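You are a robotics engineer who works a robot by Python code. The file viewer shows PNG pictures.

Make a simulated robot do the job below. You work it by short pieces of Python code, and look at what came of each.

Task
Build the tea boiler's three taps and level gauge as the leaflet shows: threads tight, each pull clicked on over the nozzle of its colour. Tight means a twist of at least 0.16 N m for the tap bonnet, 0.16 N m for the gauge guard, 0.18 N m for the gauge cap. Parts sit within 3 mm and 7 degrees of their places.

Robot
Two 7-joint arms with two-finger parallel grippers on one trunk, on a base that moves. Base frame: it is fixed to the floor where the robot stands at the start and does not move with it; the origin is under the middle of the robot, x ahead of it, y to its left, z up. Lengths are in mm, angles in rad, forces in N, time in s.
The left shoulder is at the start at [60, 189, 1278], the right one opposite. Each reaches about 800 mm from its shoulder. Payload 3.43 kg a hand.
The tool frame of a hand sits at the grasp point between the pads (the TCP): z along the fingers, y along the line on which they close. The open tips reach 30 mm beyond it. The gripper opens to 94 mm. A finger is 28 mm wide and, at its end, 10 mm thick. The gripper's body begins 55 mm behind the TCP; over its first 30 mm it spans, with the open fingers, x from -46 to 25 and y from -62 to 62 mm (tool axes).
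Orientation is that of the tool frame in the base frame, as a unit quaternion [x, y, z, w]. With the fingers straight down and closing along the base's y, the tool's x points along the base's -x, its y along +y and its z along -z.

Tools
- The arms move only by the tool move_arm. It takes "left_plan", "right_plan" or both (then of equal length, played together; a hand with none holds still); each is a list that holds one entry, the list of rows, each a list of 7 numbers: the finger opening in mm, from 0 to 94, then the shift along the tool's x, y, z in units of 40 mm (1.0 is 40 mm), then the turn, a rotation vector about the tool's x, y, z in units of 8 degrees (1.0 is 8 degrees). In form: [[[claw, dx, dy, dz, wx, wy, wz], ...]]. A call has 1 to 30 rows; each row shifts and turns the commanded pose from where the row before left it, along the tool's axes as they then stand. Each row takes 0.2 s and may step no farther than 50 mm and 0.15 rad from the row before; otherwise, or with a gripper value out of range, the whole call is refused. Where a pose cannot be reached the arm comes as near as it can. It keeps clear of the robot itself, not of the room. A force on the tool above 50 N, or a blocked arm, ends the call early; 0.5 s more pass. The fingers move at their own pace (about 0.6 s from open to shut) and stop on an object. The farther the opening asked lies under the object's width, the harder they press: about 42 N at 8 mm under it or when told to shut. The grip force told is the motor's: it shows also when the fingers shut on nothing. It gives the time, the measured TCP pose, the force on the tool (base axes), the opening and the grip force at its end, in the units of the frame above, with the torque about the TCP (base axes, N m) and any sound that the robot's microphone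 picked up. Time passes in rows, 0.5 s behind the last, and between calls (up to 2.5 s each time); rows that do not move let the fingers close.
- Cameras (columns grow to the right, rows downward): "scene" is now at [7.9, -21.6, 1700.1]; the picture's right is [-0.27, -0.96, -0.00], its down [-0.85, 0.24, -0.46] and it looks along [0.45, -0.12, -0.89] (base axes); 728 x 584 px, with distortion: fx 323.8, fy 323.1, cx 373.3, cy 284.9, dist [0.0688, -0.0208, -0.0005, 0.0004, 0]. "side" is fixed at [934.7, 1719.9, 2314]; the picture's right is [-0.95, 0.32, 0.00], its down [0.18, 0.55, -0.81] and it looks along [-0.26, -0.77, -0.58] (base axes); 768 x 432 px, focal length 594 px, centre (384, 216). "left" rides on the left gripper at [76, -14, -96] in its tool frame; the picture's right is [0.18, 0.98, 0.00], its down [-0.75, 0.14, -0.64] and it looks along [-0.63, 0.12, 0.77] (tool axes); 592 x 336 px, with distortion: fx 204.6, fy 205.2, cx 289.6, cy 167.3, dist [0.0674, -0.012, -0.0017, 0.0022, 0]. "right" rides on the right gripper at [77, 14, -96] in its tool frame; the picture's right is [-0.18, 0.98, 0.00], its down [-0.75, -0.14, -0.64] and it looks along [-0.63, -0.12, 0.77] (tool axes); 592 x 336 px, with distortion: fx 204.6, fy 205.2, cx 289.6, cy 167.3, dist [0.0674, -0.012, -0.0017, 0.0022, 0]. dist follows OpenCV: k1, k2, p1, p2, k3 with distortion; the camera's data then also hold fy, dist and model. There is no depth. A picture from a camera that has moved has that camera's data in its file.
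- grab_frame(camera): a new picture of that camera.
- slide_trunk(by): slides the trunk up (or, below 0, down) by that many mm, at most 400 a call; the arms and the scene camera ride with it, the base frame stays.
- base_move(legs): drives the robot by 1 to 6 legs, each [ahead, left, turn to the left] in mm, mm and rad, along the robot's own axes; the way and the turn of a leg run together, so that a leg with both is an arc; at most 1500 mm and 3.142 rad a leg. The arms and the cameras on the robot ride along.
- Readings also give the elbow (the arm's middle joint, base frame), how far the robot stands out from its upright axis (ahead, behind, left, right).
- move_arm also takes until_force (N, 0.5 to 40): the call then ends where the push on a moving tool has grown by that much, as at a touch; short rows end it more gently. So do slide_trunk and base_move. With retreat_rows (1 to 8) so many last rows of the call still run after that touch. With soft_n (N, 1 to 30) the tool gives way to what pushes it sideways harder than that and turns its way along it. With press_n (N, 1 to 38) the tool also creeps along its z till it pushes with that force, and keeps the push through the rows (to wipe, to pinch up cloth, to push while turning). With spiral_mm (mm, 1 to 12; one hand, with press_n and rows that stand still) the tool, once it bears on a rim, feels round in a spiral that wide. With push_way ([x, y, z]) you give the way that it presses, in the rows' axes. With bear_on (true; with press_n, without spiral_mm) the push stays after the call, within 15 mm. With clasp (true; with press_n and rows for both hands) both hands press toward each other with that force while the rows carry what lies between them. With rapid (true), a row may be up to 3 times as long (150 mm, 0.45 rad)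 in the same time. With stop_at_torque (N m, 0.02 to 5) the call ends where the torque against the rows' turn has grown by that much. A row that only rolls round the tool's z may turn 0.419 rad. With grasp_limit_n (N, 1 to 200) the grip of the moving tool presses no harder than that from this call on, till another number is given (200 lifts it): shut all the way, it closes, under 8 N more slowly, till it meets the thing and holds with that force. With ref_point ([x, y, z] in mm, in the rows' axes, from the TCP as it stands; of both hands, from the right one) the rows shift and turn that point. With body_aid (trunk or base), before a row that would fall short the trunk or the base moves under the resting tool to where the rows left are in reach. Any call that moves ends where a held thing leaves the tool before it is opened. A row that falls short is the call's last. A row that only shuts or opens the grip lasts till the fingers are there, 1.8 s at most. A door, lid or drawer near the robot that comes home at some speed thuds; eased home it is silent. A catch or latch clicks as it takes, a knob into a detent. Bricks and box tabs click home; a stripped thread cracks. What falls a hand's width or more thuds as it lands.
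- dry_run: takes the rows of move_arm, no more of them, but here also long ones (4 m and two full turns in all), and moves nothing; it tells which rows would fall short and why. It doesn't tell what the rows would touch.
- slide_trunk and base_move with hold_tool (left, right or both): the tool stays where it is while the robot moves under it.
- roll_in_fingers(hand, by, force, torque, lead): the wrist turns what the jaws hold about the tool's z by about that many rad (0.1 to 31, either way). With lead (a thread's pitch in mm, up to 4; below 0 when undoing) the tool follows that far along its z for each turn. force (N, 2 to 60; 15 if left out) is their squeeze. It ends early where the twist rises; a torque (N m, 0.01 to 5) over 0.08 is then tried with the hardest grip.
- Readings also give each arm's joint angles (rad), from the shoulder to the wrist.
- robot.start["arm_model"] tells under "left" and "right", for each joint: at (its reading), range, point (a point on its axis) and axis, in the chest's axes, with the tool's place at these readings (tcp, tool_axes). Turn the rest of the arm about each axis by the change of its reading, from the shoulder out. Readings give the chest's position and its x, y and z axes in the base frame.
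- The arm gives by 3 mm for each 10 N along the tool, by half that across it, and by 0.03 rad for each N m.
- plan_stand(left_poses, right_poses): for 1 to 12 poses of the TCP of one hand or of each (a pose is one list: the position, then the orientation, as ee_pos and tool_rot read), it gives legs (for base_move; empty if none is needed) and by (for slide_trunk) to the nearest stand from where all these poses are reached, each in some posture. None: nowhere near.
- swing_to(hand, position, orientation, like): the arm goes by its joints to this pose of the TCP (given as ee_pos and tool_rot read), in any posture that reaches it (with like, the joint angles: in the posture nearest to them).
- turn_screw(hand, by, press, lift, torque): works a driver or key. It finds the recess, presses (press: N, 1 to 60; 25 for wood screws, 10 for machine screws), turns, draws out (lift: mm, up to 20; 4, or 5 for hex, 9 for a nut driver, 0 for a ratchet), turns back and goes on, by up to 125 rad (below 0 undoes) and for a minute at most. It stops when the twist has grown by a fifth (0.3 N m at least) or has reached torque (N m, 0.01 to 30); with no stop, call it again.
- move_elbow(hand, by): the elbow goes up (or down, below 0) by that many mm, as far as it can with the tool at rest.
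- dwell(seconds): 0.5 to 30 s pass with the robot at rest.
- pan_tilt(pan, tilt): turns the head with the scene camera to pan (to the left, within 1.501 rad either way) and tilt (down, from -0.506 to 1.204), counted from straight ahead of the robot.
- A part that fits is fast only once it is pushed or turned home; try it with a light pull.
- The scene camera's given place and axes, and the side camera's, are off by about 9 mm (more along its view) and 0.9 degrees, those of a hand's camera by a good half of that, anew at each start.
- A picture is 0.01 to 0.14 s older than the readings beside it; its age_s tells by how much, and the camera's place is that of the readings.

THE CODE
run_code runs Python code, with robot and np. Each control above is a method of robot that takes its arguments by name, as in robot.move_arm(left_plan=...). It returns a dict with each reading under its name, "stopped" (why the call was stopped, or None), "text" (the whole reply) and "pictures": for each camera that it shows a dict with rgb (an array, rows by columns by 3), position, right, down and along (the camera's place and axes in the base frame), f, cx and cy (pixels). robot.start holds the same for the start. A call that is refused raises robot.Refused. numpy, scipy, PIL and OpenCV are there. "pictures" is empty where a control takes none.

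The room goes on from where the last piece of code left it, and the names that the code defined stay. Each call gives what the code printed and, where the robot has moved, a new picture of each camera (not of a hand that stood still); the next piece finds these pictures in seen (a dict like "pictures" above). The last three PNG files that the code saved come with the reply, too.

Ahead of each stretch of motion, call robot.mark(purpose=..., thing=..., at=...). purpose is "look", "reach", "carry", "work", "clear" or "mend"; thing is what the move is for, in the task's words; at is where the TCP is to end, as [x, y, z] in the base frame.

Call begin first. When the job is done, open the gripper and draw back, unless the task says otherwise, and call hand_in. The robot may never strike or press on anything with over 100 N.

Request:
begin()

```text
The code runs in /workdir/runs/start0.
t: 0.0
left_ee_pos: [349.5, -13.2, 1098.4]
left_tool_rot: [0.0, 1.0, 0.001, 0.0]
left_wrist_force: [0.0, 0.0, -0.5]
left_moment: [0.0, 0.01, -0.03]
left_grip_width: 94.1
left_gripper_force: 0.0
left_joint angles: [-0.607, 0.393, 0.311, 1.929, 0.002, 0.51, 0.606]
left_elbow: [215.8, 81.5, 1523.4]
right_ee_pos: [67.7, -547.2, 1130.9]
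right_tool_rot: [-0.001, 1.0, 0.001, 0.001]
right_wrist_force: [0.2, -0.2, -0.1]
right_moment: [0.01, -0.01, 0.0]
right_grip_width: 93.9
right_gripper_force: 0.0
right_joint angles: [1.55, 0.278, 0.38, 1.848, 0.0, 0.634, -1.55]
right_elbow: [62.1, -358.1, 1534.9]
trunk travel left (down, up): [-850.0, 140.0]
robot x, y, heading: [-6.8, -4.0, 0.0]
stands out: [404.0, 230.0, 278.0, 609.0]
chest position: [0.6, -1.8, 1277.6]
chest axes: [[1.0, 0.0, -0.0004], [0.0, 1.0, 0.0016], [0.0004, -0.0016, 1.0]]
head pan, tilt: [-0.274, 1.087]
at 0 s; pictures: scene, right, left, side
```

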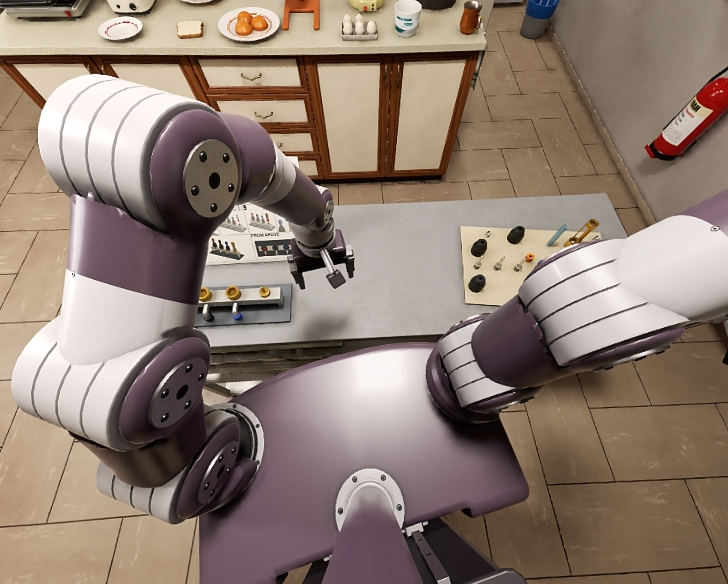

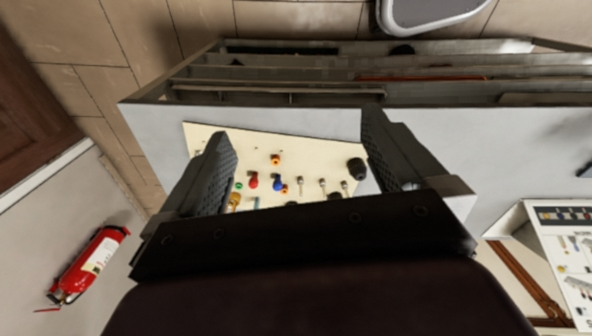

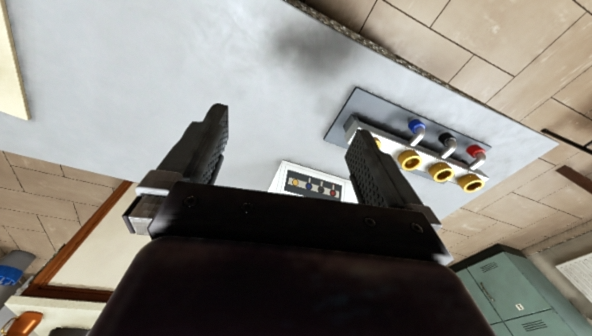

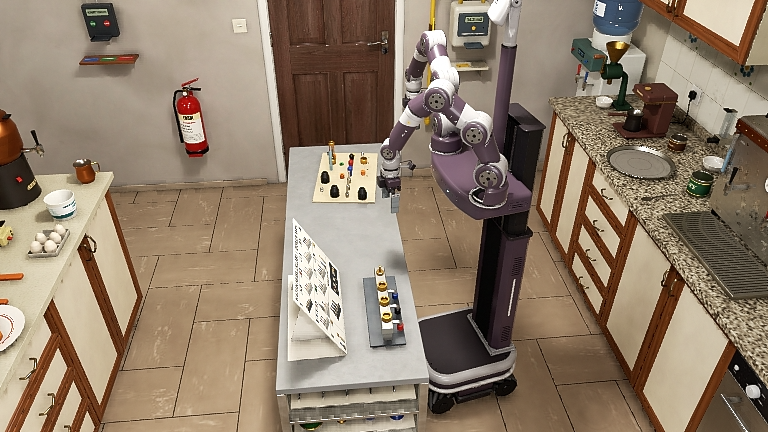

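```python
import numpy as np, cv2, json
from PIL import Image
S=robot.start
print({k:(v if k not in('pictures',) else None) for k,v in S.items() if k!='text'})
def save(img,name,box=None,k=1):
    im=Image.fromarray(img)
    if box: im=im.crop(box)
    if k!=1: im=im.resize((int(im.width*k),int(im.height*k)),Image.LANCZOS)
    im.save(name)
P=S['pictures']
for c in P: print(c,{k:v for k,v in P[c].items() if k!='rgb'})
save(P['scene']['rgb'],'a.png',(170,140,340,340),5)
save(P['side']['rgb'],'b.png',(270,130,430,380),4)
save(P['right']['rgb'],'c.png',(170,100,400,230),5)
```

```text
{'stopped': None, 't': 0.0, 'left_ee_pos': [349.5, -13.2, 1098.4], 'left_tool_rot': [0.0, 1.0, 0.001, 0.0], 'left_wrist_force': [0.0, 0.0, -0.5], 'left_moment': [0.0, 0.01, -0.03], 'left_grip_width': 94.1, 'left_gripper_force': 0.0, 'left_joint angles': [-0.607, 0.393, 0.311, 1.929, 0.002, 0.51, 0.606], 'left_elbow': [215.8, 81.5, 1523.4], 'right_ee_pos': [67.7, -547.2, 1130.9], 'right_tool_rot': [-0.001, 1.0, 0.001, 0.001], 'right_wrist_force': [0.2, -0.2, -0.1], 'right_moment': [0.01, -0.01, 0.0], 'right_grip_width': 93.9, 'right_gripper_force': 0.0, 'right_joint angles': [1.55, 0.278, 0.38, 1.848, 0.0, 0.634, -1.55], 'right_elbow': [62.1, -358.1, 1534.9], 'trunk travel left (down, up)': [-850.0, 140.0], 'robot x, y, heading': [-6.8, -4.0, 0.0], 'stands out': [404.0, 230.0, 278.0, 609.0], 'chest position': [0.6, -1.8, 1277.6], 'chest axes': [[1.0, 0.0, -0.0004], [0.0, 1.0, 0.0016], [0.0004, -0.0016, 1.0]], 'head pan, tilt': [-0.274, 1.087], 'pictures': None, 'arm_model': {'left': {'at': [-0.60737, 0.39218, 0.31119, 1.92841, 0.00105, 0.50964, 0.6065], 'range': [[-2.25147, 2.25147], [-0.31416, 2.70526], [-0.45379, 1.65806], [0.03491, 2.56563], [-2.86234, 2.86234], [-2.00713, 0.95993], [-3.00197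, 3.00197]], 'point': [[59.5, 190.7, -99.9], [59.5, 190.9, 0.1], [109.3, 156.5, 146.9], [215.2, 82.9, 245.7], [274.8, 41.5, 187.2], [348.6, -10.0, 26.8], [348.6, -10.2, -43.2]], 'axis': [[-0.0004, 0.0016, 1.0], [0.5708, 0.8211, -0.0011], [0.5708, 0.8211, -0.0011], [0.5708, 0.8211, -0.0011], [-0.4012, 0.28, 0.8722], [0.5701, 0.8216, -0.0016], [-0.0004, 0.0022, 1.0]], 'slides': [False, False, False, False, False, False, False], 'tcp': [348.7, -10.5, -178.2], 'tool_axes': [[-1.0, 0.0001, -0.0004], [0.0001, 1.0, -0.0022], [0.0004, -0.0022, -1.0]]}, 'right': {'at': [1.55003, 0.27838, 0.38066, 1.84813, 0.0, 0.63408, -1.55003], 'range': [[-2.25147, 2.25147], [-0.31416, 2.70526], [-0.45379, 1.65806], [0.03491, 2.56563], [-2.86234, 2.86234], [-2.00713, 0.95993], [-3.00197, 3.00197]], 'point': [[59.5, -186.9, -99.3], [59.5, -186.8, 0.7], [60.3, -230.1, 153.4], [62.9, -354.6, 257.9], [64.6, -433.9, 208.9], [66.9, -543.1, 61.0], [66.9, -543.3, -9.0]], 'axis': [[0.0004, -0.0016, -1.0], [0.9998, 0.0208, 0.0004], [0.9998, 0.0208, 0.0004], [0.9998, 0.0208, 0.0004], [0.0126, -0.594, -0.8044], [0.9998, 0.0208, 0.0003], [0.0004, -0.0022, -1.0]], 'slides': [False, False, False, False, False, False, False], 'tcp': [67.0, -543.6, -144.0], 'tool_axes': [[-1.0, -0.0001, -0.0004], [-0.0001, 1.0, -0.0022], [0.0004, -0.0022, -1.0]]}}}
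scene {'position': array([   7.9,  -21.6, 1700.1]), 'right': array([-0.2705, -0.9627, -0.0014]), 'down': array([-0.8528,  0.2403, -0.4638]), 'along': array([ 0.4468, -0.1242, -0.886 ]), 'f': 323.8, 'cx': 373.3, 'cy': 284.9, 'fy': 323.1, 'dist': array([ 0.0688, -0.0208, -0.0005,  0.0004,  0.    ]), 'model': 'radial', 'age_s': 0.08}
right {'position': array([  -8.3, -533.4, 1226.9]), 'right': array([0.1853, 0.9827, 0.0013]), 'down': array([ 0.7532, -0.1428,  0.6421]), 'along': array([ 0.6312, -0.1181, -0.7666]), 'f': 204.6, 'cx': 289.6, 'cy': 167.3, 'fy': 205.2, 'dist': array([ 0.0674, -0.012 , -0.0017,  0.0022,  0.    ]), 'model': 'radial', 'age_s': 0.093}
left {'position': array([ 272.9,  -28.1, 1196.2]), 'right': array([-0.1843,  0.9828,  0.0016]), 'down': array([0.754 , 0.1404, 0.6417]), 'along': array([ 0.6305,  0.1194, -0.7669]), 'f': 204.6, 'cx': 289.6, 'cy': 167.3, 'fy': 205.2, 'dist': array([ 0.0674, -0.012 , -0.0017,  0.0022,  0.    ]), 'model': 'radial', 'age_s': 0.098}
side {'position': array([ 934.7, 1719.9, 2314. ]), 'right': array([-0.9481,  0.3179,  0.    ]), 'down': array([ 0.1847,  0.5509, -0.8139]), 'along': array([-0.2587, -0.7717, -0.581 ]), 'f': 593.5, 'cx': 384.0, 'cy': 216.0, 'age_s': 0.095}
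at 0 s; pictures: a.png, b.png, c.png
```

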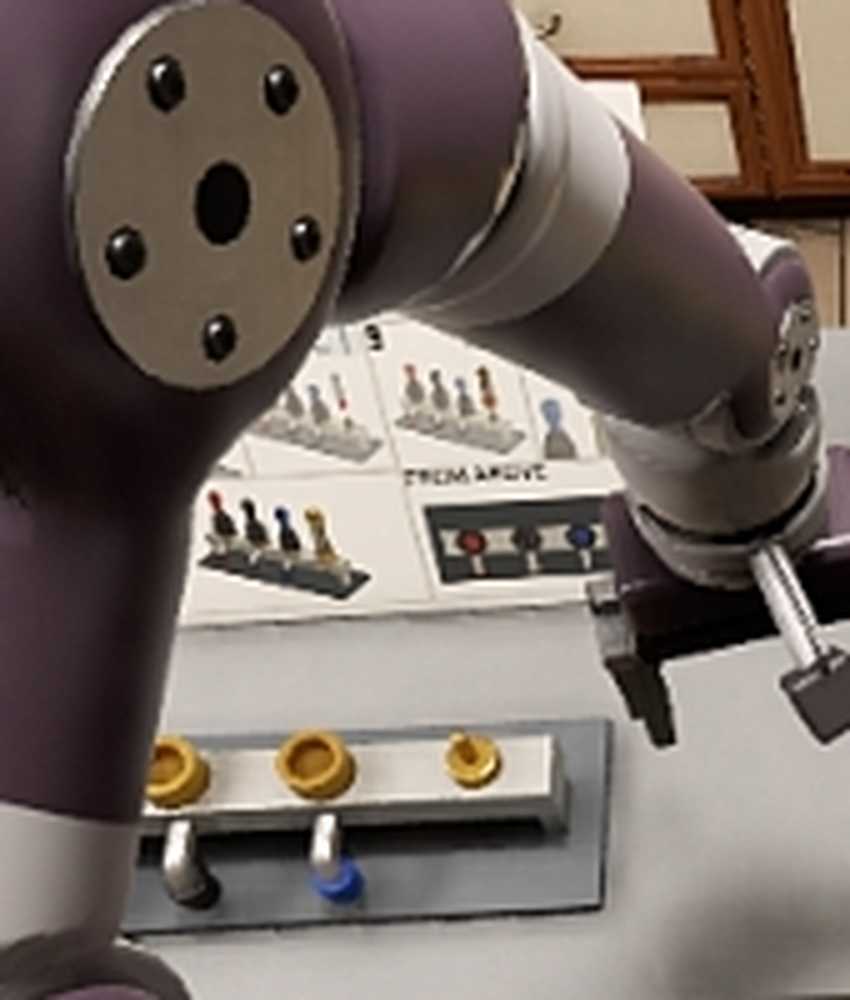

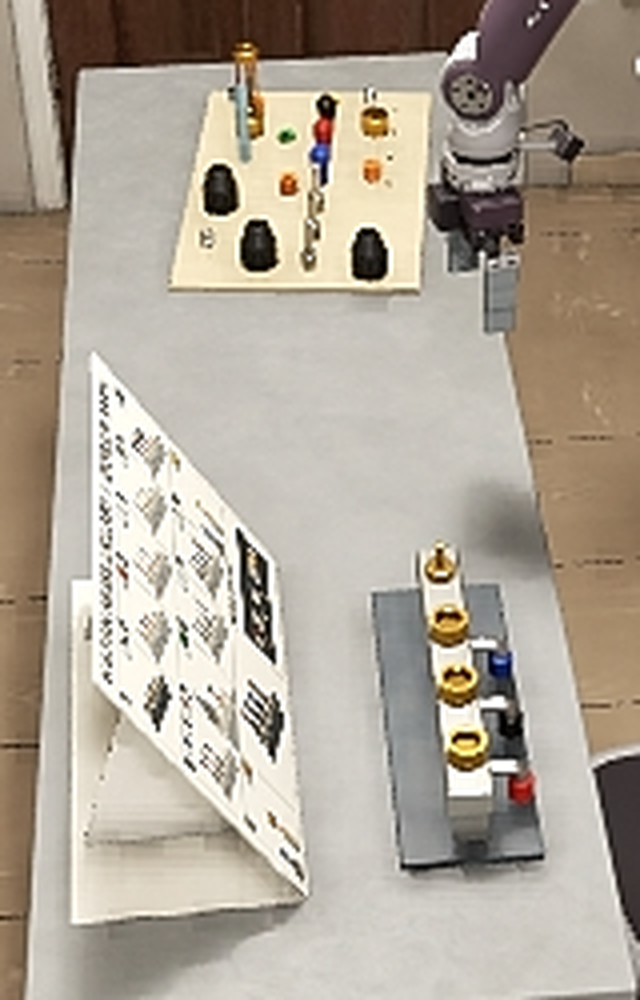

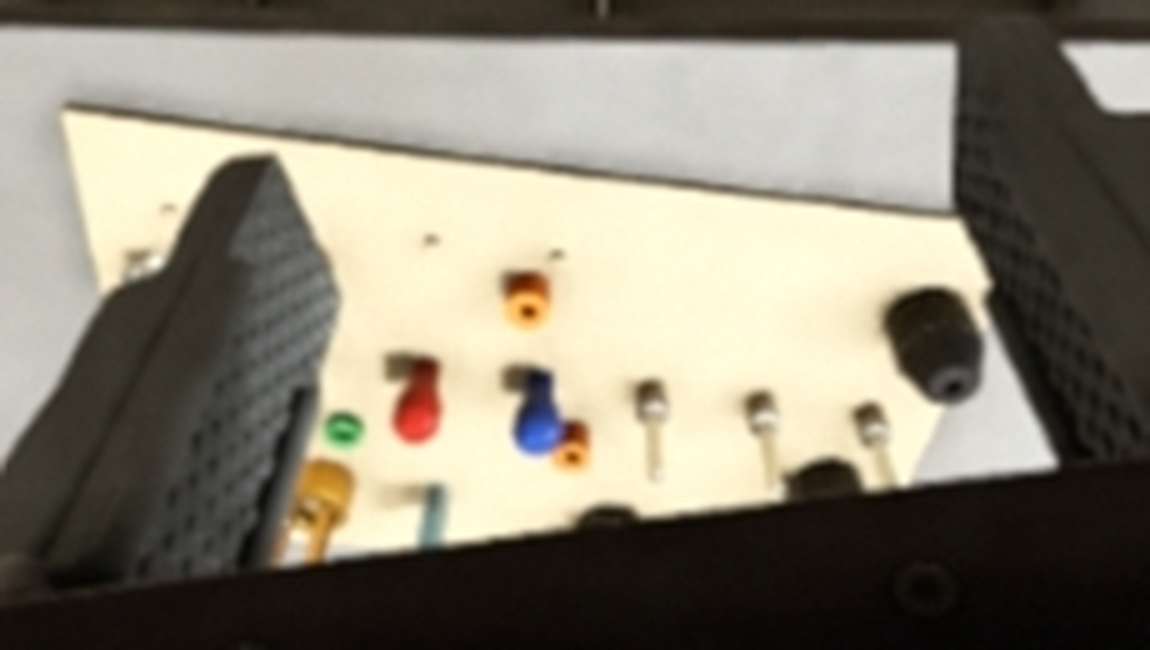

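```python
from scipy.spatial.transform import Rotation as Rot
def K(c): return np.array([[c['f'],0,c['cx']],[0,c.get('fy',c['f']),c['cy']],[0,0,1.]])
def Rc(c): return np.array([c['right'],c['down'],c['along']],float).T
def dist(c): return np.array(c.get('dist',np.zeros(5)),float)
def ray(c,uv):
    p=cv2.undistortPointsIter(np.array([[uv]],float),K(c),dist(c),None,None,(3,100,1e-9))[0,0]
    d=Rc(c)@np.array([p[0],p[1],1.]); return np.array(c['position'],float),d/np.linalg.norm(d)
def proj(c,X):
    X=np.atleast_2d(np.array(X,float)); Y=(X-np.array(c['position']))@Rc(c)
    return cv2.projectPoints(Y,np.zeros(3),np.zeros(3),K(c),dist(c))[0][:,0]
def onz(c,uv,z):
    o,d=ray(c,uv); return o+d*(z-o[2])/d[2]
def tri(obs):
    A=np.zeros((3,3));b=np.zeros(3);rs=[]
    for c,uv in obs:
        o,d=ray(c,uv);M=np.eye(3)-np.outer(d,d);A+=M;b+=M@o;rs.append((o,M))
    X=np.linalg.solve(A,b); return X,[float(np.linalg.norm(M@(X-o))) for o,M in rs]
np.set_printoptions(precision=1,suppress=True,linewidth=160)
sc,sd,lf,rt=P['scene'],P['side'],P['left'],P['right']
def a(u,v): return (170+u/5-.4,140+v/5-.4)
def b(u,v): return (270+u/4-.375,130+v/4-.375)
print('plate far right',tri([(sc,a(612,718)),(sd,b(372,592)),(lf,(323.5,138))]))
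print('plate near right',tri([(sc,a(604,908)),(sd,b(499,585)),(lf,(356,86.5))]))
print('blue seat',tri([(sc,a(314,760)),(sd,b(448,617)),(lf,(410,162))]))
print('blk seat',tri([(sc,a(172,765)),(sd,b(457,677)),(lf,(442,174))]))
print('red seat',tri([(sd,b(466,740)),(lf,(473,185))]))
print('mat near left',tri([(sc,(465.5,303)),(sd,b(420,291))]))
print('mat far left',tri([(sc,(460.5,226.5)),(sd,b(170,288))]))
for n,uv in dict(leaf_tl=b(93,683),leaf_tr=b(92,352),leaf_bl=b(308,895),leaf_br=b(275,555)).items(): print(n,onz(sd,uv,860),onz(sd,uv,1050))
print(tri([(sd,b(92,352)),(sc,(297.5,157))]))
save(P['scene']['rgb'],'a.png',(440,200,620,320),6)
save(P['left']['rgb'],'c.png',(250,70,510,220),4)
```

```text
plate far right (array([490. ,  91.3, 834.8]), [22.692512425830653, 17.13363989630111, 11.245007887133736])
plate near right (array([376. , 116.6, 831.7]), [19.59502587194359, 19.99002257688002, 8.498819487500509])
blue seat (array([463.6, 233.8, 912.9]), [20.7292851441064, 17.678641350051432, 11.751522400464975])
blk seat (array([480.7, 306.4, 911.1]), [21.494775513410456, 18.629466174835336, 11.348535140189828])
red seat (array([486. , 376.3, 901.6]), [8.839235064418979, 8.839235064418949])
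mat near left (array([ 295. , -367.6,  843.2]), [18.72262744986197, 18.722627449862102])
mat far left (array([ 552.9, -458.7,  845.8]), [16.556893161049963, 16.556893161050063])
leaf_tl [753.4 171.  860. ] [ 777.1  373.4 1050. ]
leaf_tr [ 654.9 -322.2  860. ] [ 691.5  -55.4 1050. ]
leaf_bl [639.4 464.7 860. ] [ 678.   628.7 1050. ]
leaf_br [557.1  55.  860. ] [ 606.5  272.5 1050. ]
(array([ 707.2,   -9.7, 1098.3]), [15.328514212023538, 15.3285142120235])
at 0 s; pictures: a.png, c.png
```

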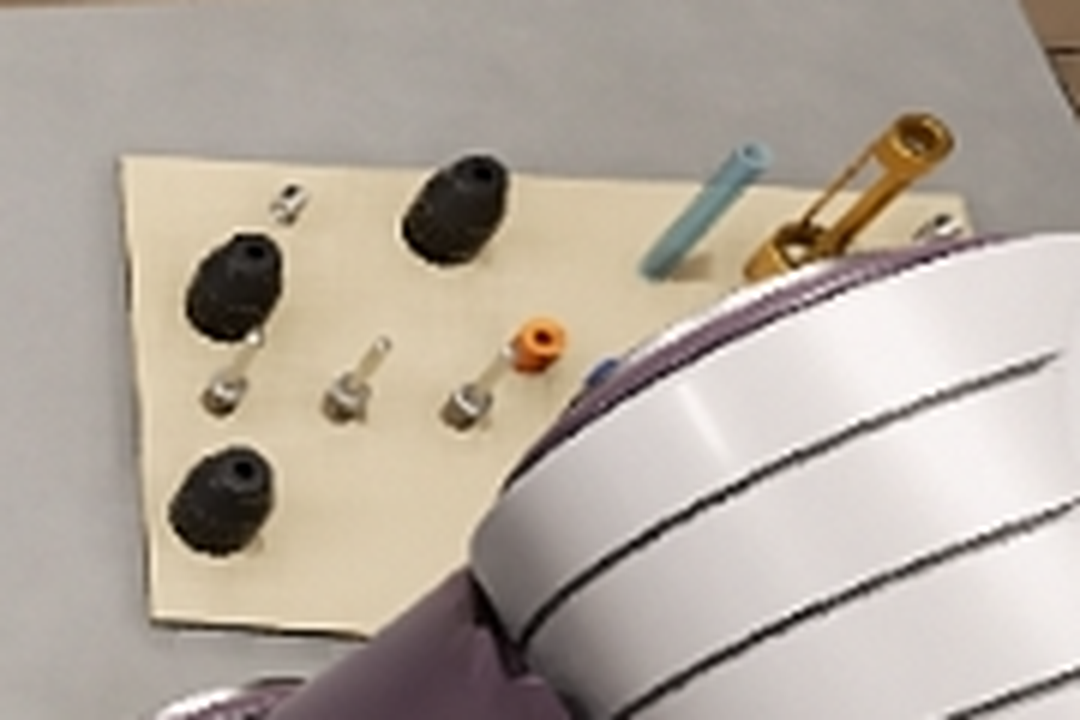

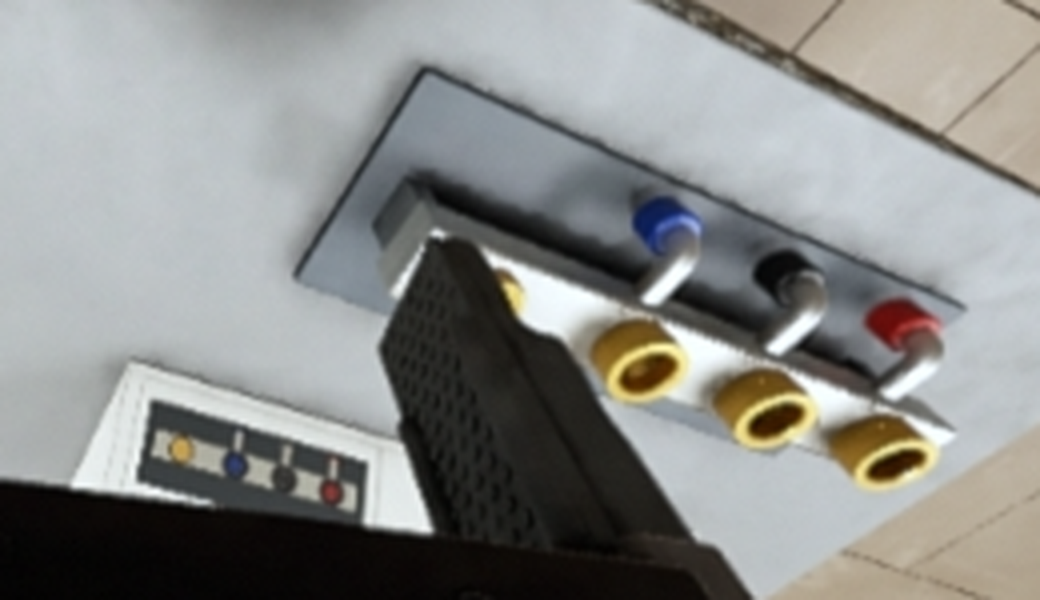

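```python
from scipy.spatial.transform import Slerp
ST=dict(S)
def upd(r):
    for k,v in r.items():
        if k not in('pictures','text'): ST[k]=v
    return r
def pose(h): return np.array(ST[h+'_ee_pos'],float),Rot.from_quat(ST[h+'_tool_rot'])
def Rdown(yaw=0,tilt=0):
    # yaw (deg) about base z; tilt (deg) swings the fingers ahead (away from the camera side)
    return Rot.from_euler('z',yaw,degrees=True)*Rot.from_euler('y',-tilt,degrees=True)*Rot.from_quat([0,1,0,0])
def poses_to_rows(p0,R0,seq):
    rows=[];p,R=p0,R0
    for q,Rq,g in seq:
        d=R.inv().apply(q-p)/40; w=(R.inv()*Rq).as_rotvec()/np.radians(8)
        rows.append([float(g)]+[float(x) for x in d]+[float(x) for x in w]); p,R=q,Rq
    return rows
def path(p0,R0,g0,wps,step=42,astep=0.13,blend=25,nmin=2):
    # wps: list of (pos,Rot,grip); rounded corners, eased ends
    pts=[np.array(p0,float)]+[np.array(w[0],float) for w in wps]; Rs=[R0]+[w[1] for w in wps]; gs=[g0]+[w[2] for w in wps]
    L=[max(np.linalg.norm(pts[i+1]-pts[i])/step,(Rs[i].inv()*Rs[i+1]).magnitude()/astep,1e-3) for i in range(len(wps))]
    s=np.r_[0,np.cumsum(L)];T=s[-1]
    sl=Slerp(s,Rot.concatenate(Rs)); pts=np.array(pts)
    def pos(t): return np.array([np.interp(t,s,pts[:,k]) for k in range(3)])
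    def posb(t):
        w=min(blend/step,t,T-t)
        return np.mean([pos(t+x) for x in np.linspace(-w,w,9)],0) if len(wps)>1 else pos(t)
    n=max(nmin,int(np.ceil(T+1.0)))
    v=np.ones(n); 
    if n>=3: v[0]=.55;v[-1]=.45
    ts=np.cumsum(v)/v.sum()*T
    return [(posb(min(t,T)),sl(min(t,T)),float(np.interp(t,s,gs))) for t in ts]
GR={'left':94.,'right':94.}
def plan(h,wps,**kw):
    p,R=pose(h); return poses_to_rows(p,R,path(p,R,GR[h],wps,**kw))
def brief(r,hs=('left','right')):
    print('t',r.get('t'),'stopped',r.get('stopped'))
    for h in hs:
        if h+'_ee_pos' in r:
            R=Rot.from_quat(r[h+'_tool_rot']);z=R.apply([0,0,1]);x=R.apply([-1,0,0])
            print(' ',h,r[h+'_ee_pos'],'yaw %.1f'%np.degrees(np.arctan2(x[1],x[0])),'z',np.round(z,3).tolist(),'F',r[h+'_wrist_force'],'M',r[h+'_moment'],'grip',r[h+'_grip_width'],r[h+'_gripper_force'])
def dry(h,wps,**kw):
    rows=plan(h,wps,**kw); r=robot.dry_run(**{h+'_plan':[rows]}); print(len(rows),r['text']); return r
def go(h,wps,mv={},hold=0,**kw):
    rows=plan(h,wps,**kw); rows+= [[rows[-1][0],0,0,0,0,0,0]]*hold
    r=upd(robot.move_arm(**{h+'_plan':[rows]},**mv)); GR[h]=rows[-1][0]; brief(r,(h,)); return r
CAMP={'left':np.array([76,-14,-96.]),'right':np.array([77,14,-96.])}
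_p,_R=pose('left'); CAMR={'left':_R.inv().as_matrix()@Rc(lf)}
_p,_R=pose('right'); CAMR['right']=_R.inv().as_matrix()@Rc(rt)
def vcam(h,p,R):
    M=R.as_matrix()@CAMR[h]; c=dict(P[h]); c.pop('rgb'); c.update(position=np.array(p)+R.apply(CAMP[h]),right=M[:,0],down=M[:,1],along=M[:,2]); return c
e=np.array([.21,.978,0]);up=np.array([.5*.978,-.5*.21,.866]);nrm=np.array([-.866*.978,.866*.21,.5])
BR=np.array([565,70,845.]); corners=[BR,BR+420*e,BR+420*e+297*up,BR+297*up]
print(proj(lf,corners),proj(sc,corners))
for yaw,tilt,p in [(-22,25,[585,250,1150]),(-22,30,[570,260,1130]),(-22,35,[560,260,1110]),(-22,40,[550,265,1100])]:
    c=vcam('left',p,Rdown(yaw,tilt)); print(yaw,tilt,c['position'],proj(c,corners).tolist())
dry('left',[([560,260,1120],Rdown(-22,33),94)])
```

```text
[[308.1 171.1]
 [450.2 216.8]
 [467.7 359.3]
 [281.  333.4]] [[295.7 266.5]
 [151.4 273.7]
 [101.  169.1]
 [276.2 164.5]]
-22 25 [ 478.3  278.  1204.9] [[167.09934666483343, -55.977727426705854], [515.431451594339, -49.994546782135984], [472.7733722600814, 199.43372369864258], [168.28810888847005, 176.96505448596196]]
-22 30 [ 459.2  289.7 1175.1] [[157.50369823037693, -59.602560116001655], [526.9747514309905, -50.08673393707329], [461.45487175871926, 207.4636050524958], [168.81122709648093, 181.1557058810343]]
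-22 35 [ 446.  291. 1145.] [[151.65714572558463, -68.39481517263059], [552.7428562906811, -54.8239396623685], [459.5362601136825, 213.62105642985986], [173.29733703544858, 183.25360406268254]]
-22 40 [ 433.6  296.9 1124.7] [[144.51063542522797, -81.2099730026953], [569.7189048507696, -62.57207286103832], [451.4735429032795, 210.90799231169814], [176.99496970748328, 177.98281488935723]]
10 every row is in reach
at 0 s; pictures: scene, side
```

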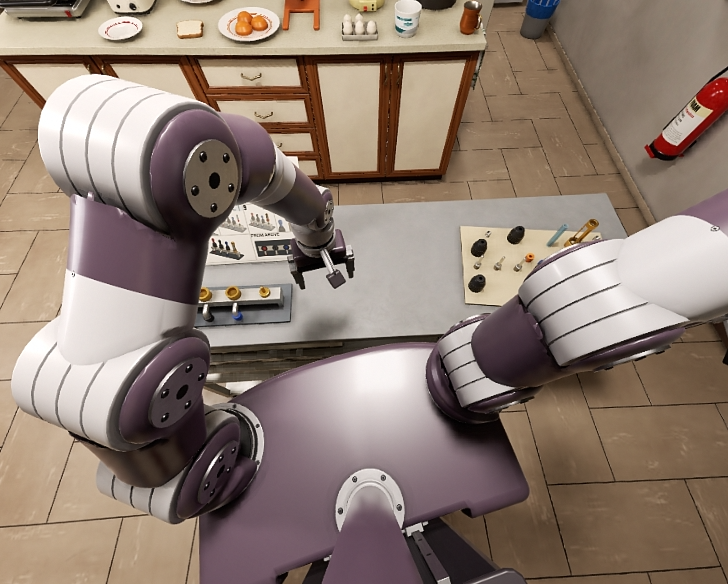

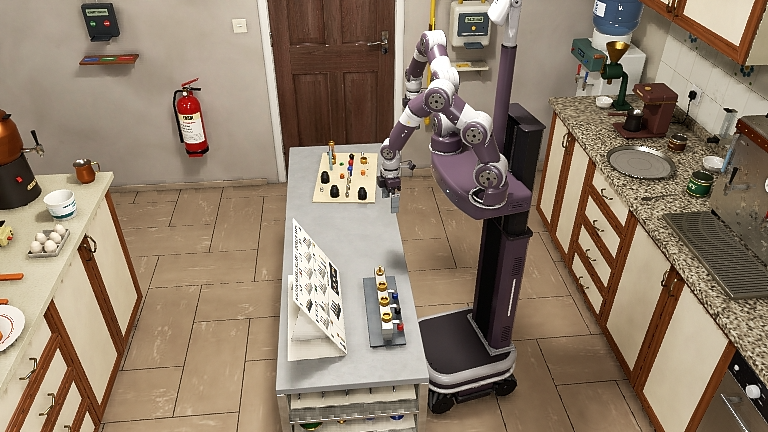

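```python
for z in (830,840,850):
    print(z,'BR',onz(lf,(283,160.3),z),'edge',onz(lf,(349,179),z),'sc edge',onz(sc,a(180,627),z),onz(sc,a(585,600),z))
    print('  plate',onz(lf,(323.5,138),z),onz(lf,(356,86.5),z),onz(lf,(491,146.5),z),'| sc',onz(sc,a(612,718),z),onz(sc,a(604,908),z))
print(tri([(sc,a(612,718)),(lf,(323.5,138))]),tri([(sc,a(604,908)),(lf,(356,86.5))]),tri([(sc,a(314,760)),(lf,(410.5,162.5))]))
print(onz(sc,(297.5,157),1097))
```

```text
830 BR [556.4  10.4 830. ] edge [584.  177.9 830. ] sc edge [653.7 335.6 830. ] [607.4  94.7 830. ]
  plate [483.4  83.5 830. ] [374.3 108.3 830. ] [444.6 424.8 830. ] | sc [519.1  92.  830. ] [398.  115.7 830. ]
840 BR [548.7   9.3 840. ] edge [575.5 172.2 840. ] sc edge [646.3 331.5 840. ] [600.5  93.4 840. ]
  plate [477.6  80.5 840. ] [371.5 104.6 840. ] [439.9 412.5 840. ] | sc [513.2  90.7 840. ] [393.5 114.2 840. ]
850 BR [540.9   8.3 850. ] edge [567.  166.6 850. ] sc edge [638.8 327.4 850. ] [593.6  92.1 850. ]
  plate [471.9  77.4 850. ] [368.8 100.8 850. ] [435.2 400.1 850. ] | sc [507.3  89.4 850. ] [389.1 112.6 850. ]
(array([511.3,  92.3, 812.5]), [15.572402213607187, 15.57240221360733]) (array([374.1, 104. , 862.1]), [10.574756056711236, 10.574756056711209]) (array([486.4, 243.7, 891.1]), [12.637997844302598, 12.637997844302587])
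[ 728.9  -17.8 1097. ]
at 0 s; pictures: none, as the robot has not moved
```

```python
e=np.array([.19,.982,0]);up=np.array([.5*.982,-.5*.19,.866])
BR=np.array([568,10,840.]); W=450; H=300
grid=[BR+W*e*i+H*up*j for j in (0,.33,.66,1) for i in (0,1)]
for yaw,tilt,p in [(-21,20,[560,215,1170]),(-21,25,[560,215,1130]),(-21,30,[540,215,1110]),(-21,40,[540,215,1100]),(-21,50,[560,215,1100]),(-21,50,[580,215,1080]),(-21,60,[580,215,1080])]:
    c=vcam('left',p,Rdown(yaw,tilt)); print(yaw,tilt,p,c['position'],proj(c,grid).round().astype(int).tolist())
```

```text
-21 20 [560, 215, 1170] [ 457.7  239.3 1234.2] [[176, -8], [475, -4], [174, 57], [468, 66], [172, 120], [463, 133], [168, 183], [459, 201]]
-21 25 [560, 215, 1130] [ 452.8  241.2 1184.9] [[162, -20], [506, -13], [163, 57], [491, 70], [164, 127], [479, 146], [163, 194], [468, 218]]
-21 30 [540, 215, 1110] [ 428.7  242.7 1155.1] [[163, -19], [522, -8], [167, 63], [498, 80], [170, 133], [479, 156], [172, 197], [463, 225]]
-21 40 [540, 215, 1100] [ 423.   244.9 1124.7] [[146, -71], [580, -53], [160, 35], [529, 61], [170, 114], [491, 145], [177, 177], [462, 211]]
-21 50 [560, 215, 1100] [ 440.7  245.8 1103.5] [[98, -184], [675, -134], [133, -22], [592, 16], [157, 80], [519, 122], [172, 150], [471, 193]]
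-21 50 [580, 215, 1080] [ 460.7  245.8 1083.5] [[67, -198], [691, -128], [110, -21], [615, 23], [140, 89], [532, 136], [159, 162], [478, 209]]
-21 60 [580, 215, 1080] [ 461.9  245.3 1062.2] [[50, -254], [280, 174], [87, -73], [675, -6], [135, 61], [551, 121], [163, 137], [479, 191]]
at 0 s; pictures: none, as the robot has not moved
```

```python
robot.mark(purpose='look',thing='leaflet',at=[535,215,1120])
r=go('left',[([535,215,1120],Rdown(-21,30),94)])
LA=r['pictures']['left']; print(r['text'])
save(LA['rgb'],'a.png',(130,0,560,230),3.5)
```

```text
t 2.9 stopped None
  left [537.2, 214.8, 1119.7] yaw -21.0 z [0.466, -0.179, -0.867] F [-0.5, 0.2, 0.5] M [0.0, 0.02, 0.01] grip 94.1 0.1
Traceback (most recent call last):
  File "code6", line 4, in <module>
    LA=r['pictures']['left']; print(r['text'])
       ~~~~~~~~~~~~~^^^^^^^^
KeyError: 'left'
at 3 s; pictures: scene, left, side
```

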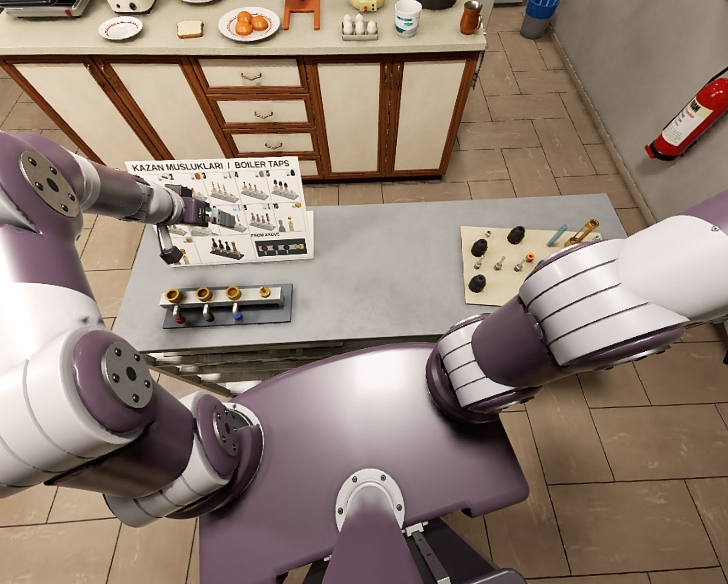

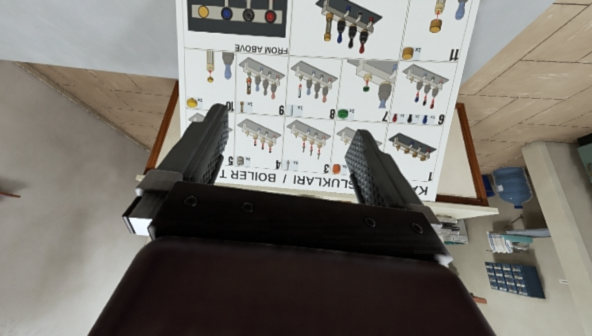

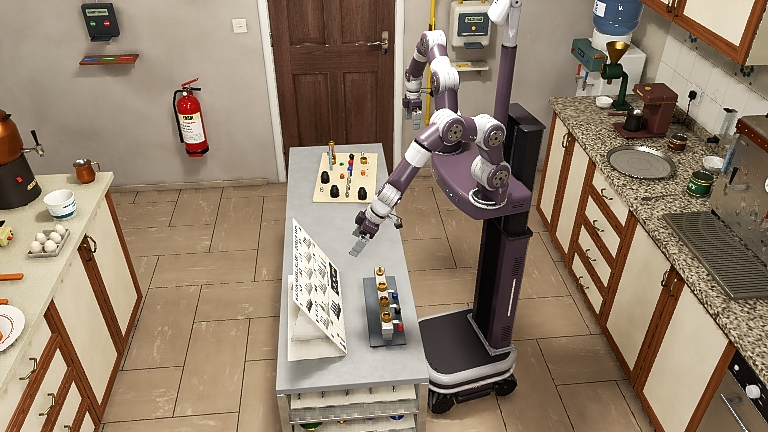

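```python
print(r['text'])
LA=seen['left']; SC1=seen['scene']
def saverot(img,name,box,k):
    im=Image.fromarray(img).crop(box); im=im.resize((int(im.width*k),int(im.height*k)),Image.LANCZOS).rotate(180); im.save(name)
saverot(LA['rgb'],'a.png',(170,0,490,205),5)
save(SC1['rgb'],'b.png',(120,150,325,335),6)
```

```text
t: 2.9
left_ee_pos: [537.2, 214.8, 1119.7]
left_tool_rot: [0.176, 0.95, -0.047, 0.254]
left_wrist_force: [-0.5, 0.2, 0.5]
left_moment: [0.0, 0.02, 0.01]
left_grip_width: 94.1
left_gripper_force: 0.1
left_joint angles: [0.168, 0.225, 0.784, 1.456, 0.89, 0.337, -1.337]
left_elbow: [248.0, 218.6, 1487.1]
right_ee_pos: [67.8, -546.9, 1131.0]
right_tool_rot: [-0.001, 1.0, 0.001, 0.0]
right_wrist_force: [0.0, 0.8, 0.6]
right_moment: [-0.01, -0.01, -0.01]
right_grip_width: 93.9
right_gripper_force: 0.0
right_joint angles: [1.55, 0.281, 0.38, 1.845, 0.0, 0.637, -1.55]
right_elbow: [64.3, -360.6, 1532.9]
left joints allow a turn about the tool's z of: [2.094, -4.712]
trunk travel left (down, up): [-850.0, 140.0]
robot x, y, heading: [-6.8, -4.0, 0.0]
stands out: [581.0, 230.0, 307.0, 609.0]
chest position: [-0.1, -0.3, 1276.6]
chest axes: [[1.0, 0.0, -0.0007], [0.0, 1.0, 0.0008], [0.0007, -0.0008, 1.0]]
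head pan, tilt: [-0.274, 1.087]
at 3 s; pictures: a.png, b.png
```

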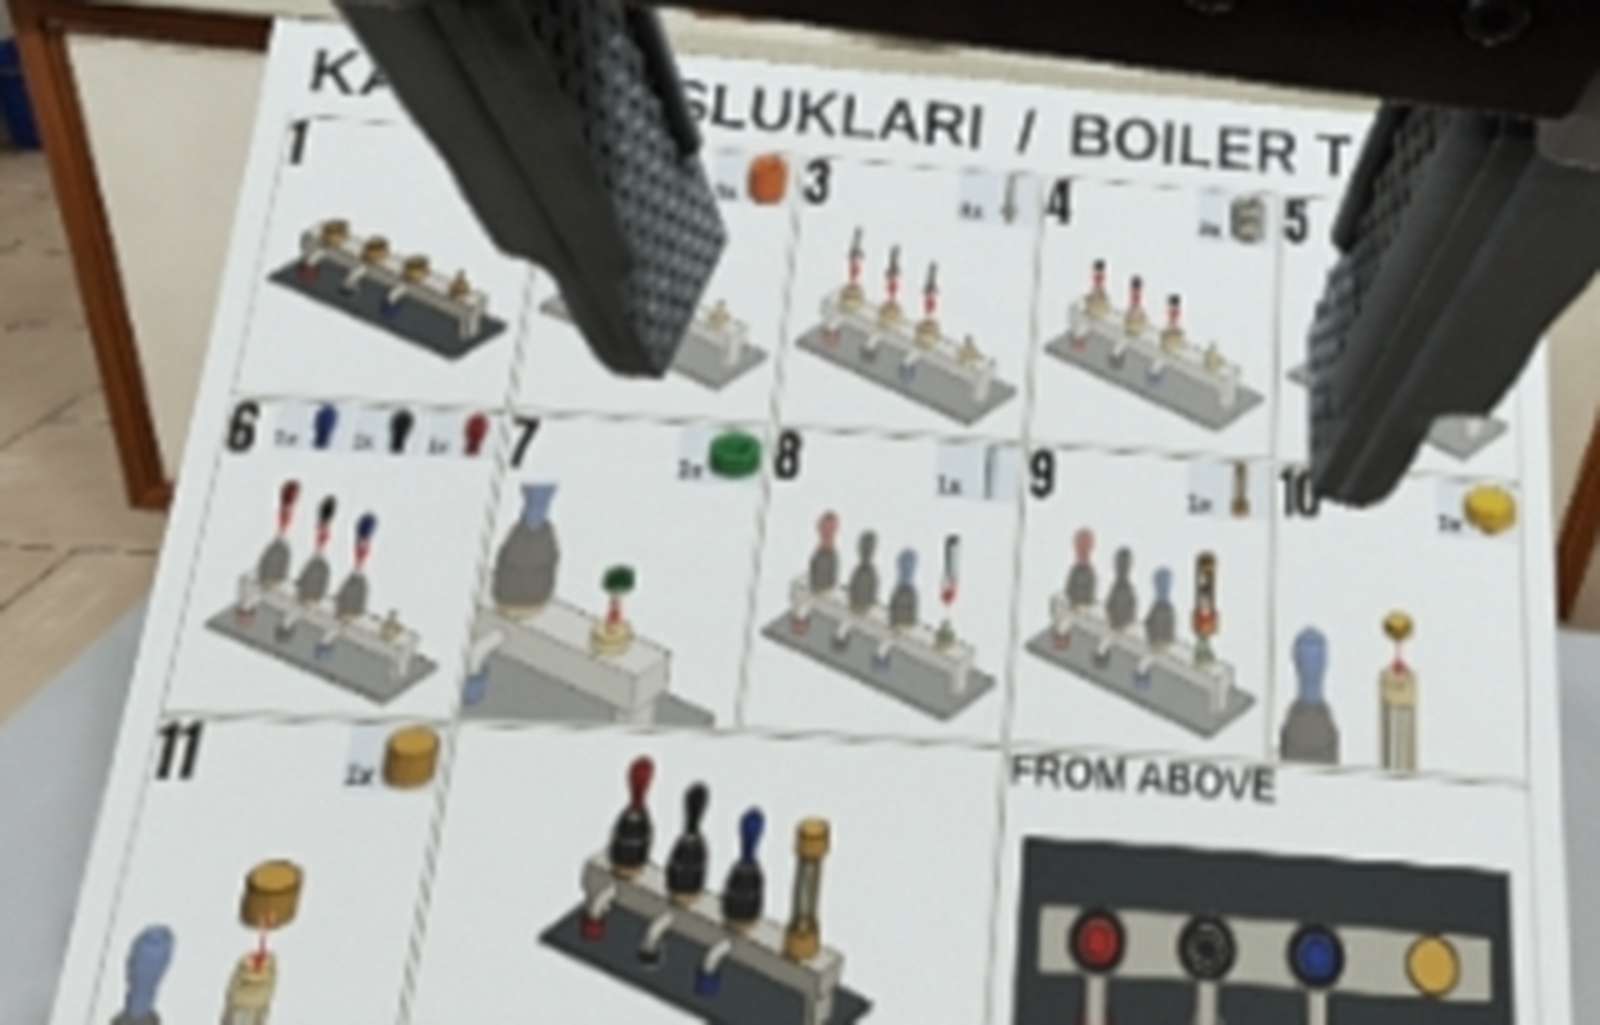

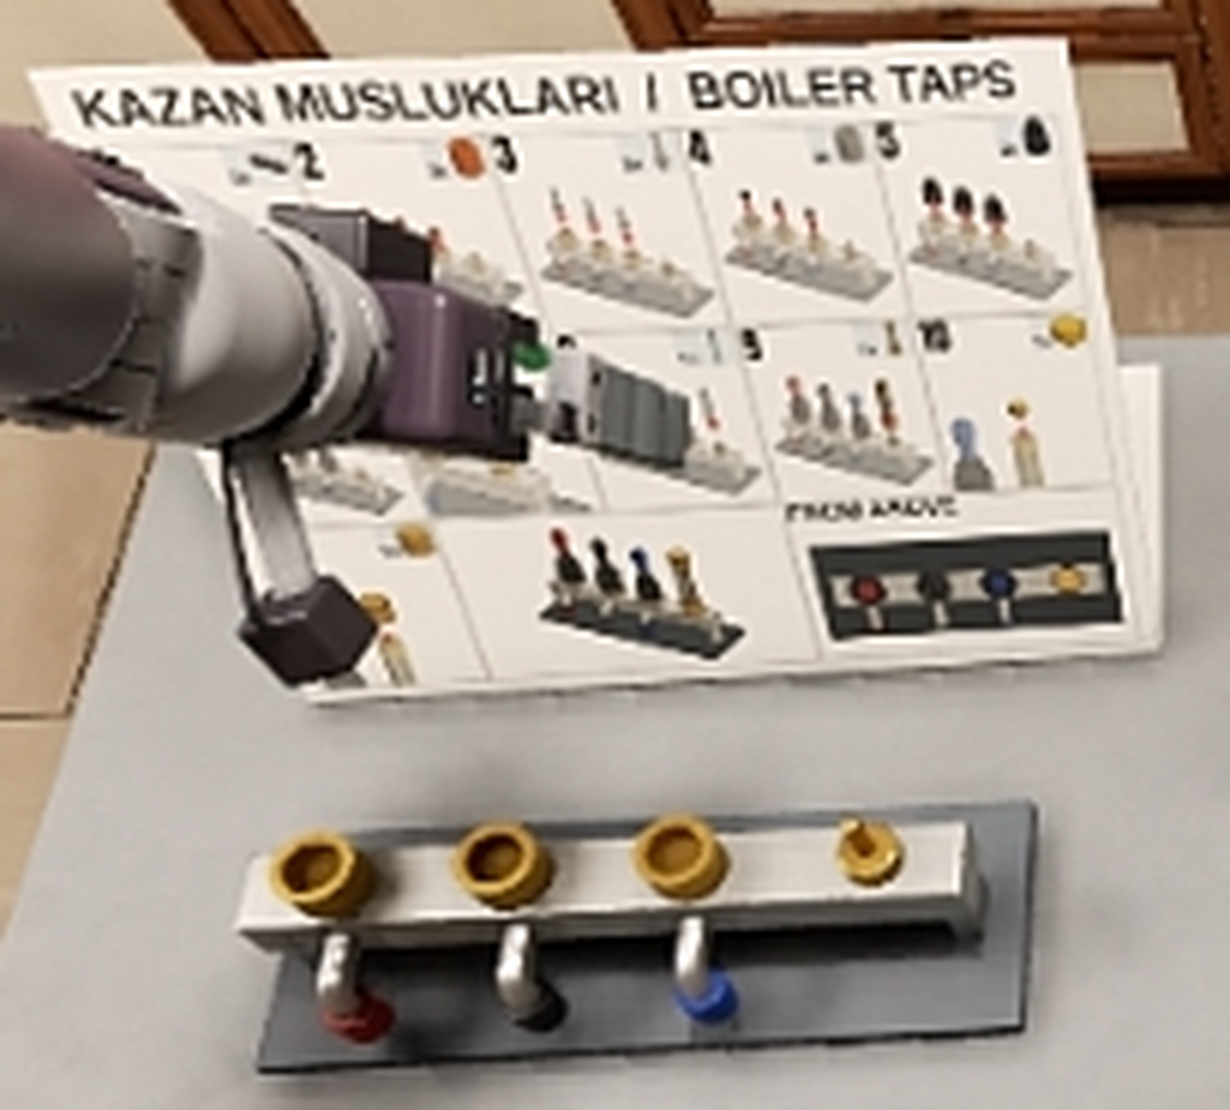

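```python
Z=840
for n,uv in dict(nl=(112,349),nm=(300,341),nr=(436,335),fm=(315,205.5),fr=(607,193.5)).items(): print('table',n,onz(SC1,uv,Z))
for n,uv in dict(c=(118,103),m=(355,108),r=(590,108)).items(): print('rt table',n,onz(rt,uv,Z))
for n,uv in dict(a=(285,1),b=(558,145),c=(470,219)).items(): print('lf table',n,onz(lf,uv,Z))
for n,uv in dict(a=(428,378),b=(376,145),c=(289,147),d=(276,390)).items(): print('sd table',n,onz(sd,uv,Z))
for z in (200,300):
  for n,uv in dict(a=(378,10),b=(392,35),c=(450,25),d=(488,2)).items(): print('base rt',z,onz(rt,uv,z))
def c_(u,v): return (170+u/5-.4,100+v/5-.4)
for n,uv,h in [('cup1',(527,305),18),('cup2',(572,452),18),('stem1',(652,402),14),('stem2',(762,412),14),('stem3',(872,422),14),('bon',(952,383),55),('blue',(538,428),45),('red',(416,412),45),('green',(343,428),6),('glass',(436,490),0),('guard',(325,485),10),('spring',(140,265),10)]:
    print(n,onz(rt,c_(*uv),843+h))
def m_(u,v): return (440+u/6-.42,200+v/6-.42)
for n,uv,h in [('cup2',(541,337),18),('stem1',(468,403),14),('stem2',(346,397),14),('stem3',(224,393),14),('bon1',(243,468),55),('bon2',(253,250),55),('bon3',(483,172),55),('glass',(652,272),0),('guard',(780,270),10),('spring',(288,204),10),('spring',(940,228),10)]:
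    print('sc',n,onz(sc,m_(*uv),843+h))
save(seen['side']['rgb'],'a.png',(305,130,395,210),12)
save(seen['side']['rgb'],'b.png',(350,240,550,432),5)
```

```text
table nl [444.2 572.8 840. ]
table nm [329.1  98.5 840. ]
table nr [ 244.3 -265.9  840. ]
table fm [791.2 -32.7 840. ]
table fr [ 564.5 -997.5  840. ]
rt table c [  94.8 -883.4  840. ]
rt table m [ 185.4 -438.8  840. ]
rt table r [274.7 -20.  840. ]
lf table a [286.2 -31.6 840. ]
lf table b [416.1 529.9 840. ]
lf table c [656.9 543.3 840. ]
sd table a [423.4 622.9 840. ]
sd table b [ 117.9 -846.   840. ]
sd table c [ 545.5 -967.1  840. ]
sd table d [877.1 518.5 840. ]
base rt 200 [ 121.5 -208.6  200. ]
base rt 200 [ 216.2 -143.7  200. ]
base rt 200 [231.   73.5 200. ]
base rt 200 [185.9 185.4 200. ]
base rt 300 [ 108.9 -240.2  300. ]
base rt 300 [ 194.4 -181.6  300. ]
base rt 300 [207.7  14.4 300. ]
base rt 300 [167.  115.4 300. ]
cup1 [ 267.4 -618.7  861. ]
cup2 [ 364.9 -618.   861. ]
stem1 [ 341.5 -572.6  857. ]
stem2 [ 358.4 -519.6  857. ]
stem3 [ 375.6 -466.1  857. ]
bon [ 315.4 -439.6  898. ]
blue [ 318.7 -624.1  888. ]
red [ 298.1 -676.7  888. ]
green [ 337.4 -733.6  849. ]
glass [ 398.7 -702.7  843. ]
guard [ 372.9 -755.7  853. ]
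spring [ 219.8 -784.4  853. ]
sc cup2 [ 398.7 -620.5  861. ]
sc stem1 [ 375.2 -570.8  857. ]
sc stem2 [ 394.7 -515.2  857. ]
sc stem3 [ 413.4 -458.4  857. ]
sc bon1 [ 353.4 -428.7  898. ]
sc bon2 [ 466.3 -484.6  898. ]
sc bon3 [ 478.5 -613.8  898. ]
sc glass [ 427.8 -706.5  843. ]
sc guard [ 406.2 -760.   853. ]
sc spring [ 514.3 -540.4  853. ]
sc spring [ 407.2 -849.9  853. ]
at 3 s; pictures: a.png, b.png
```

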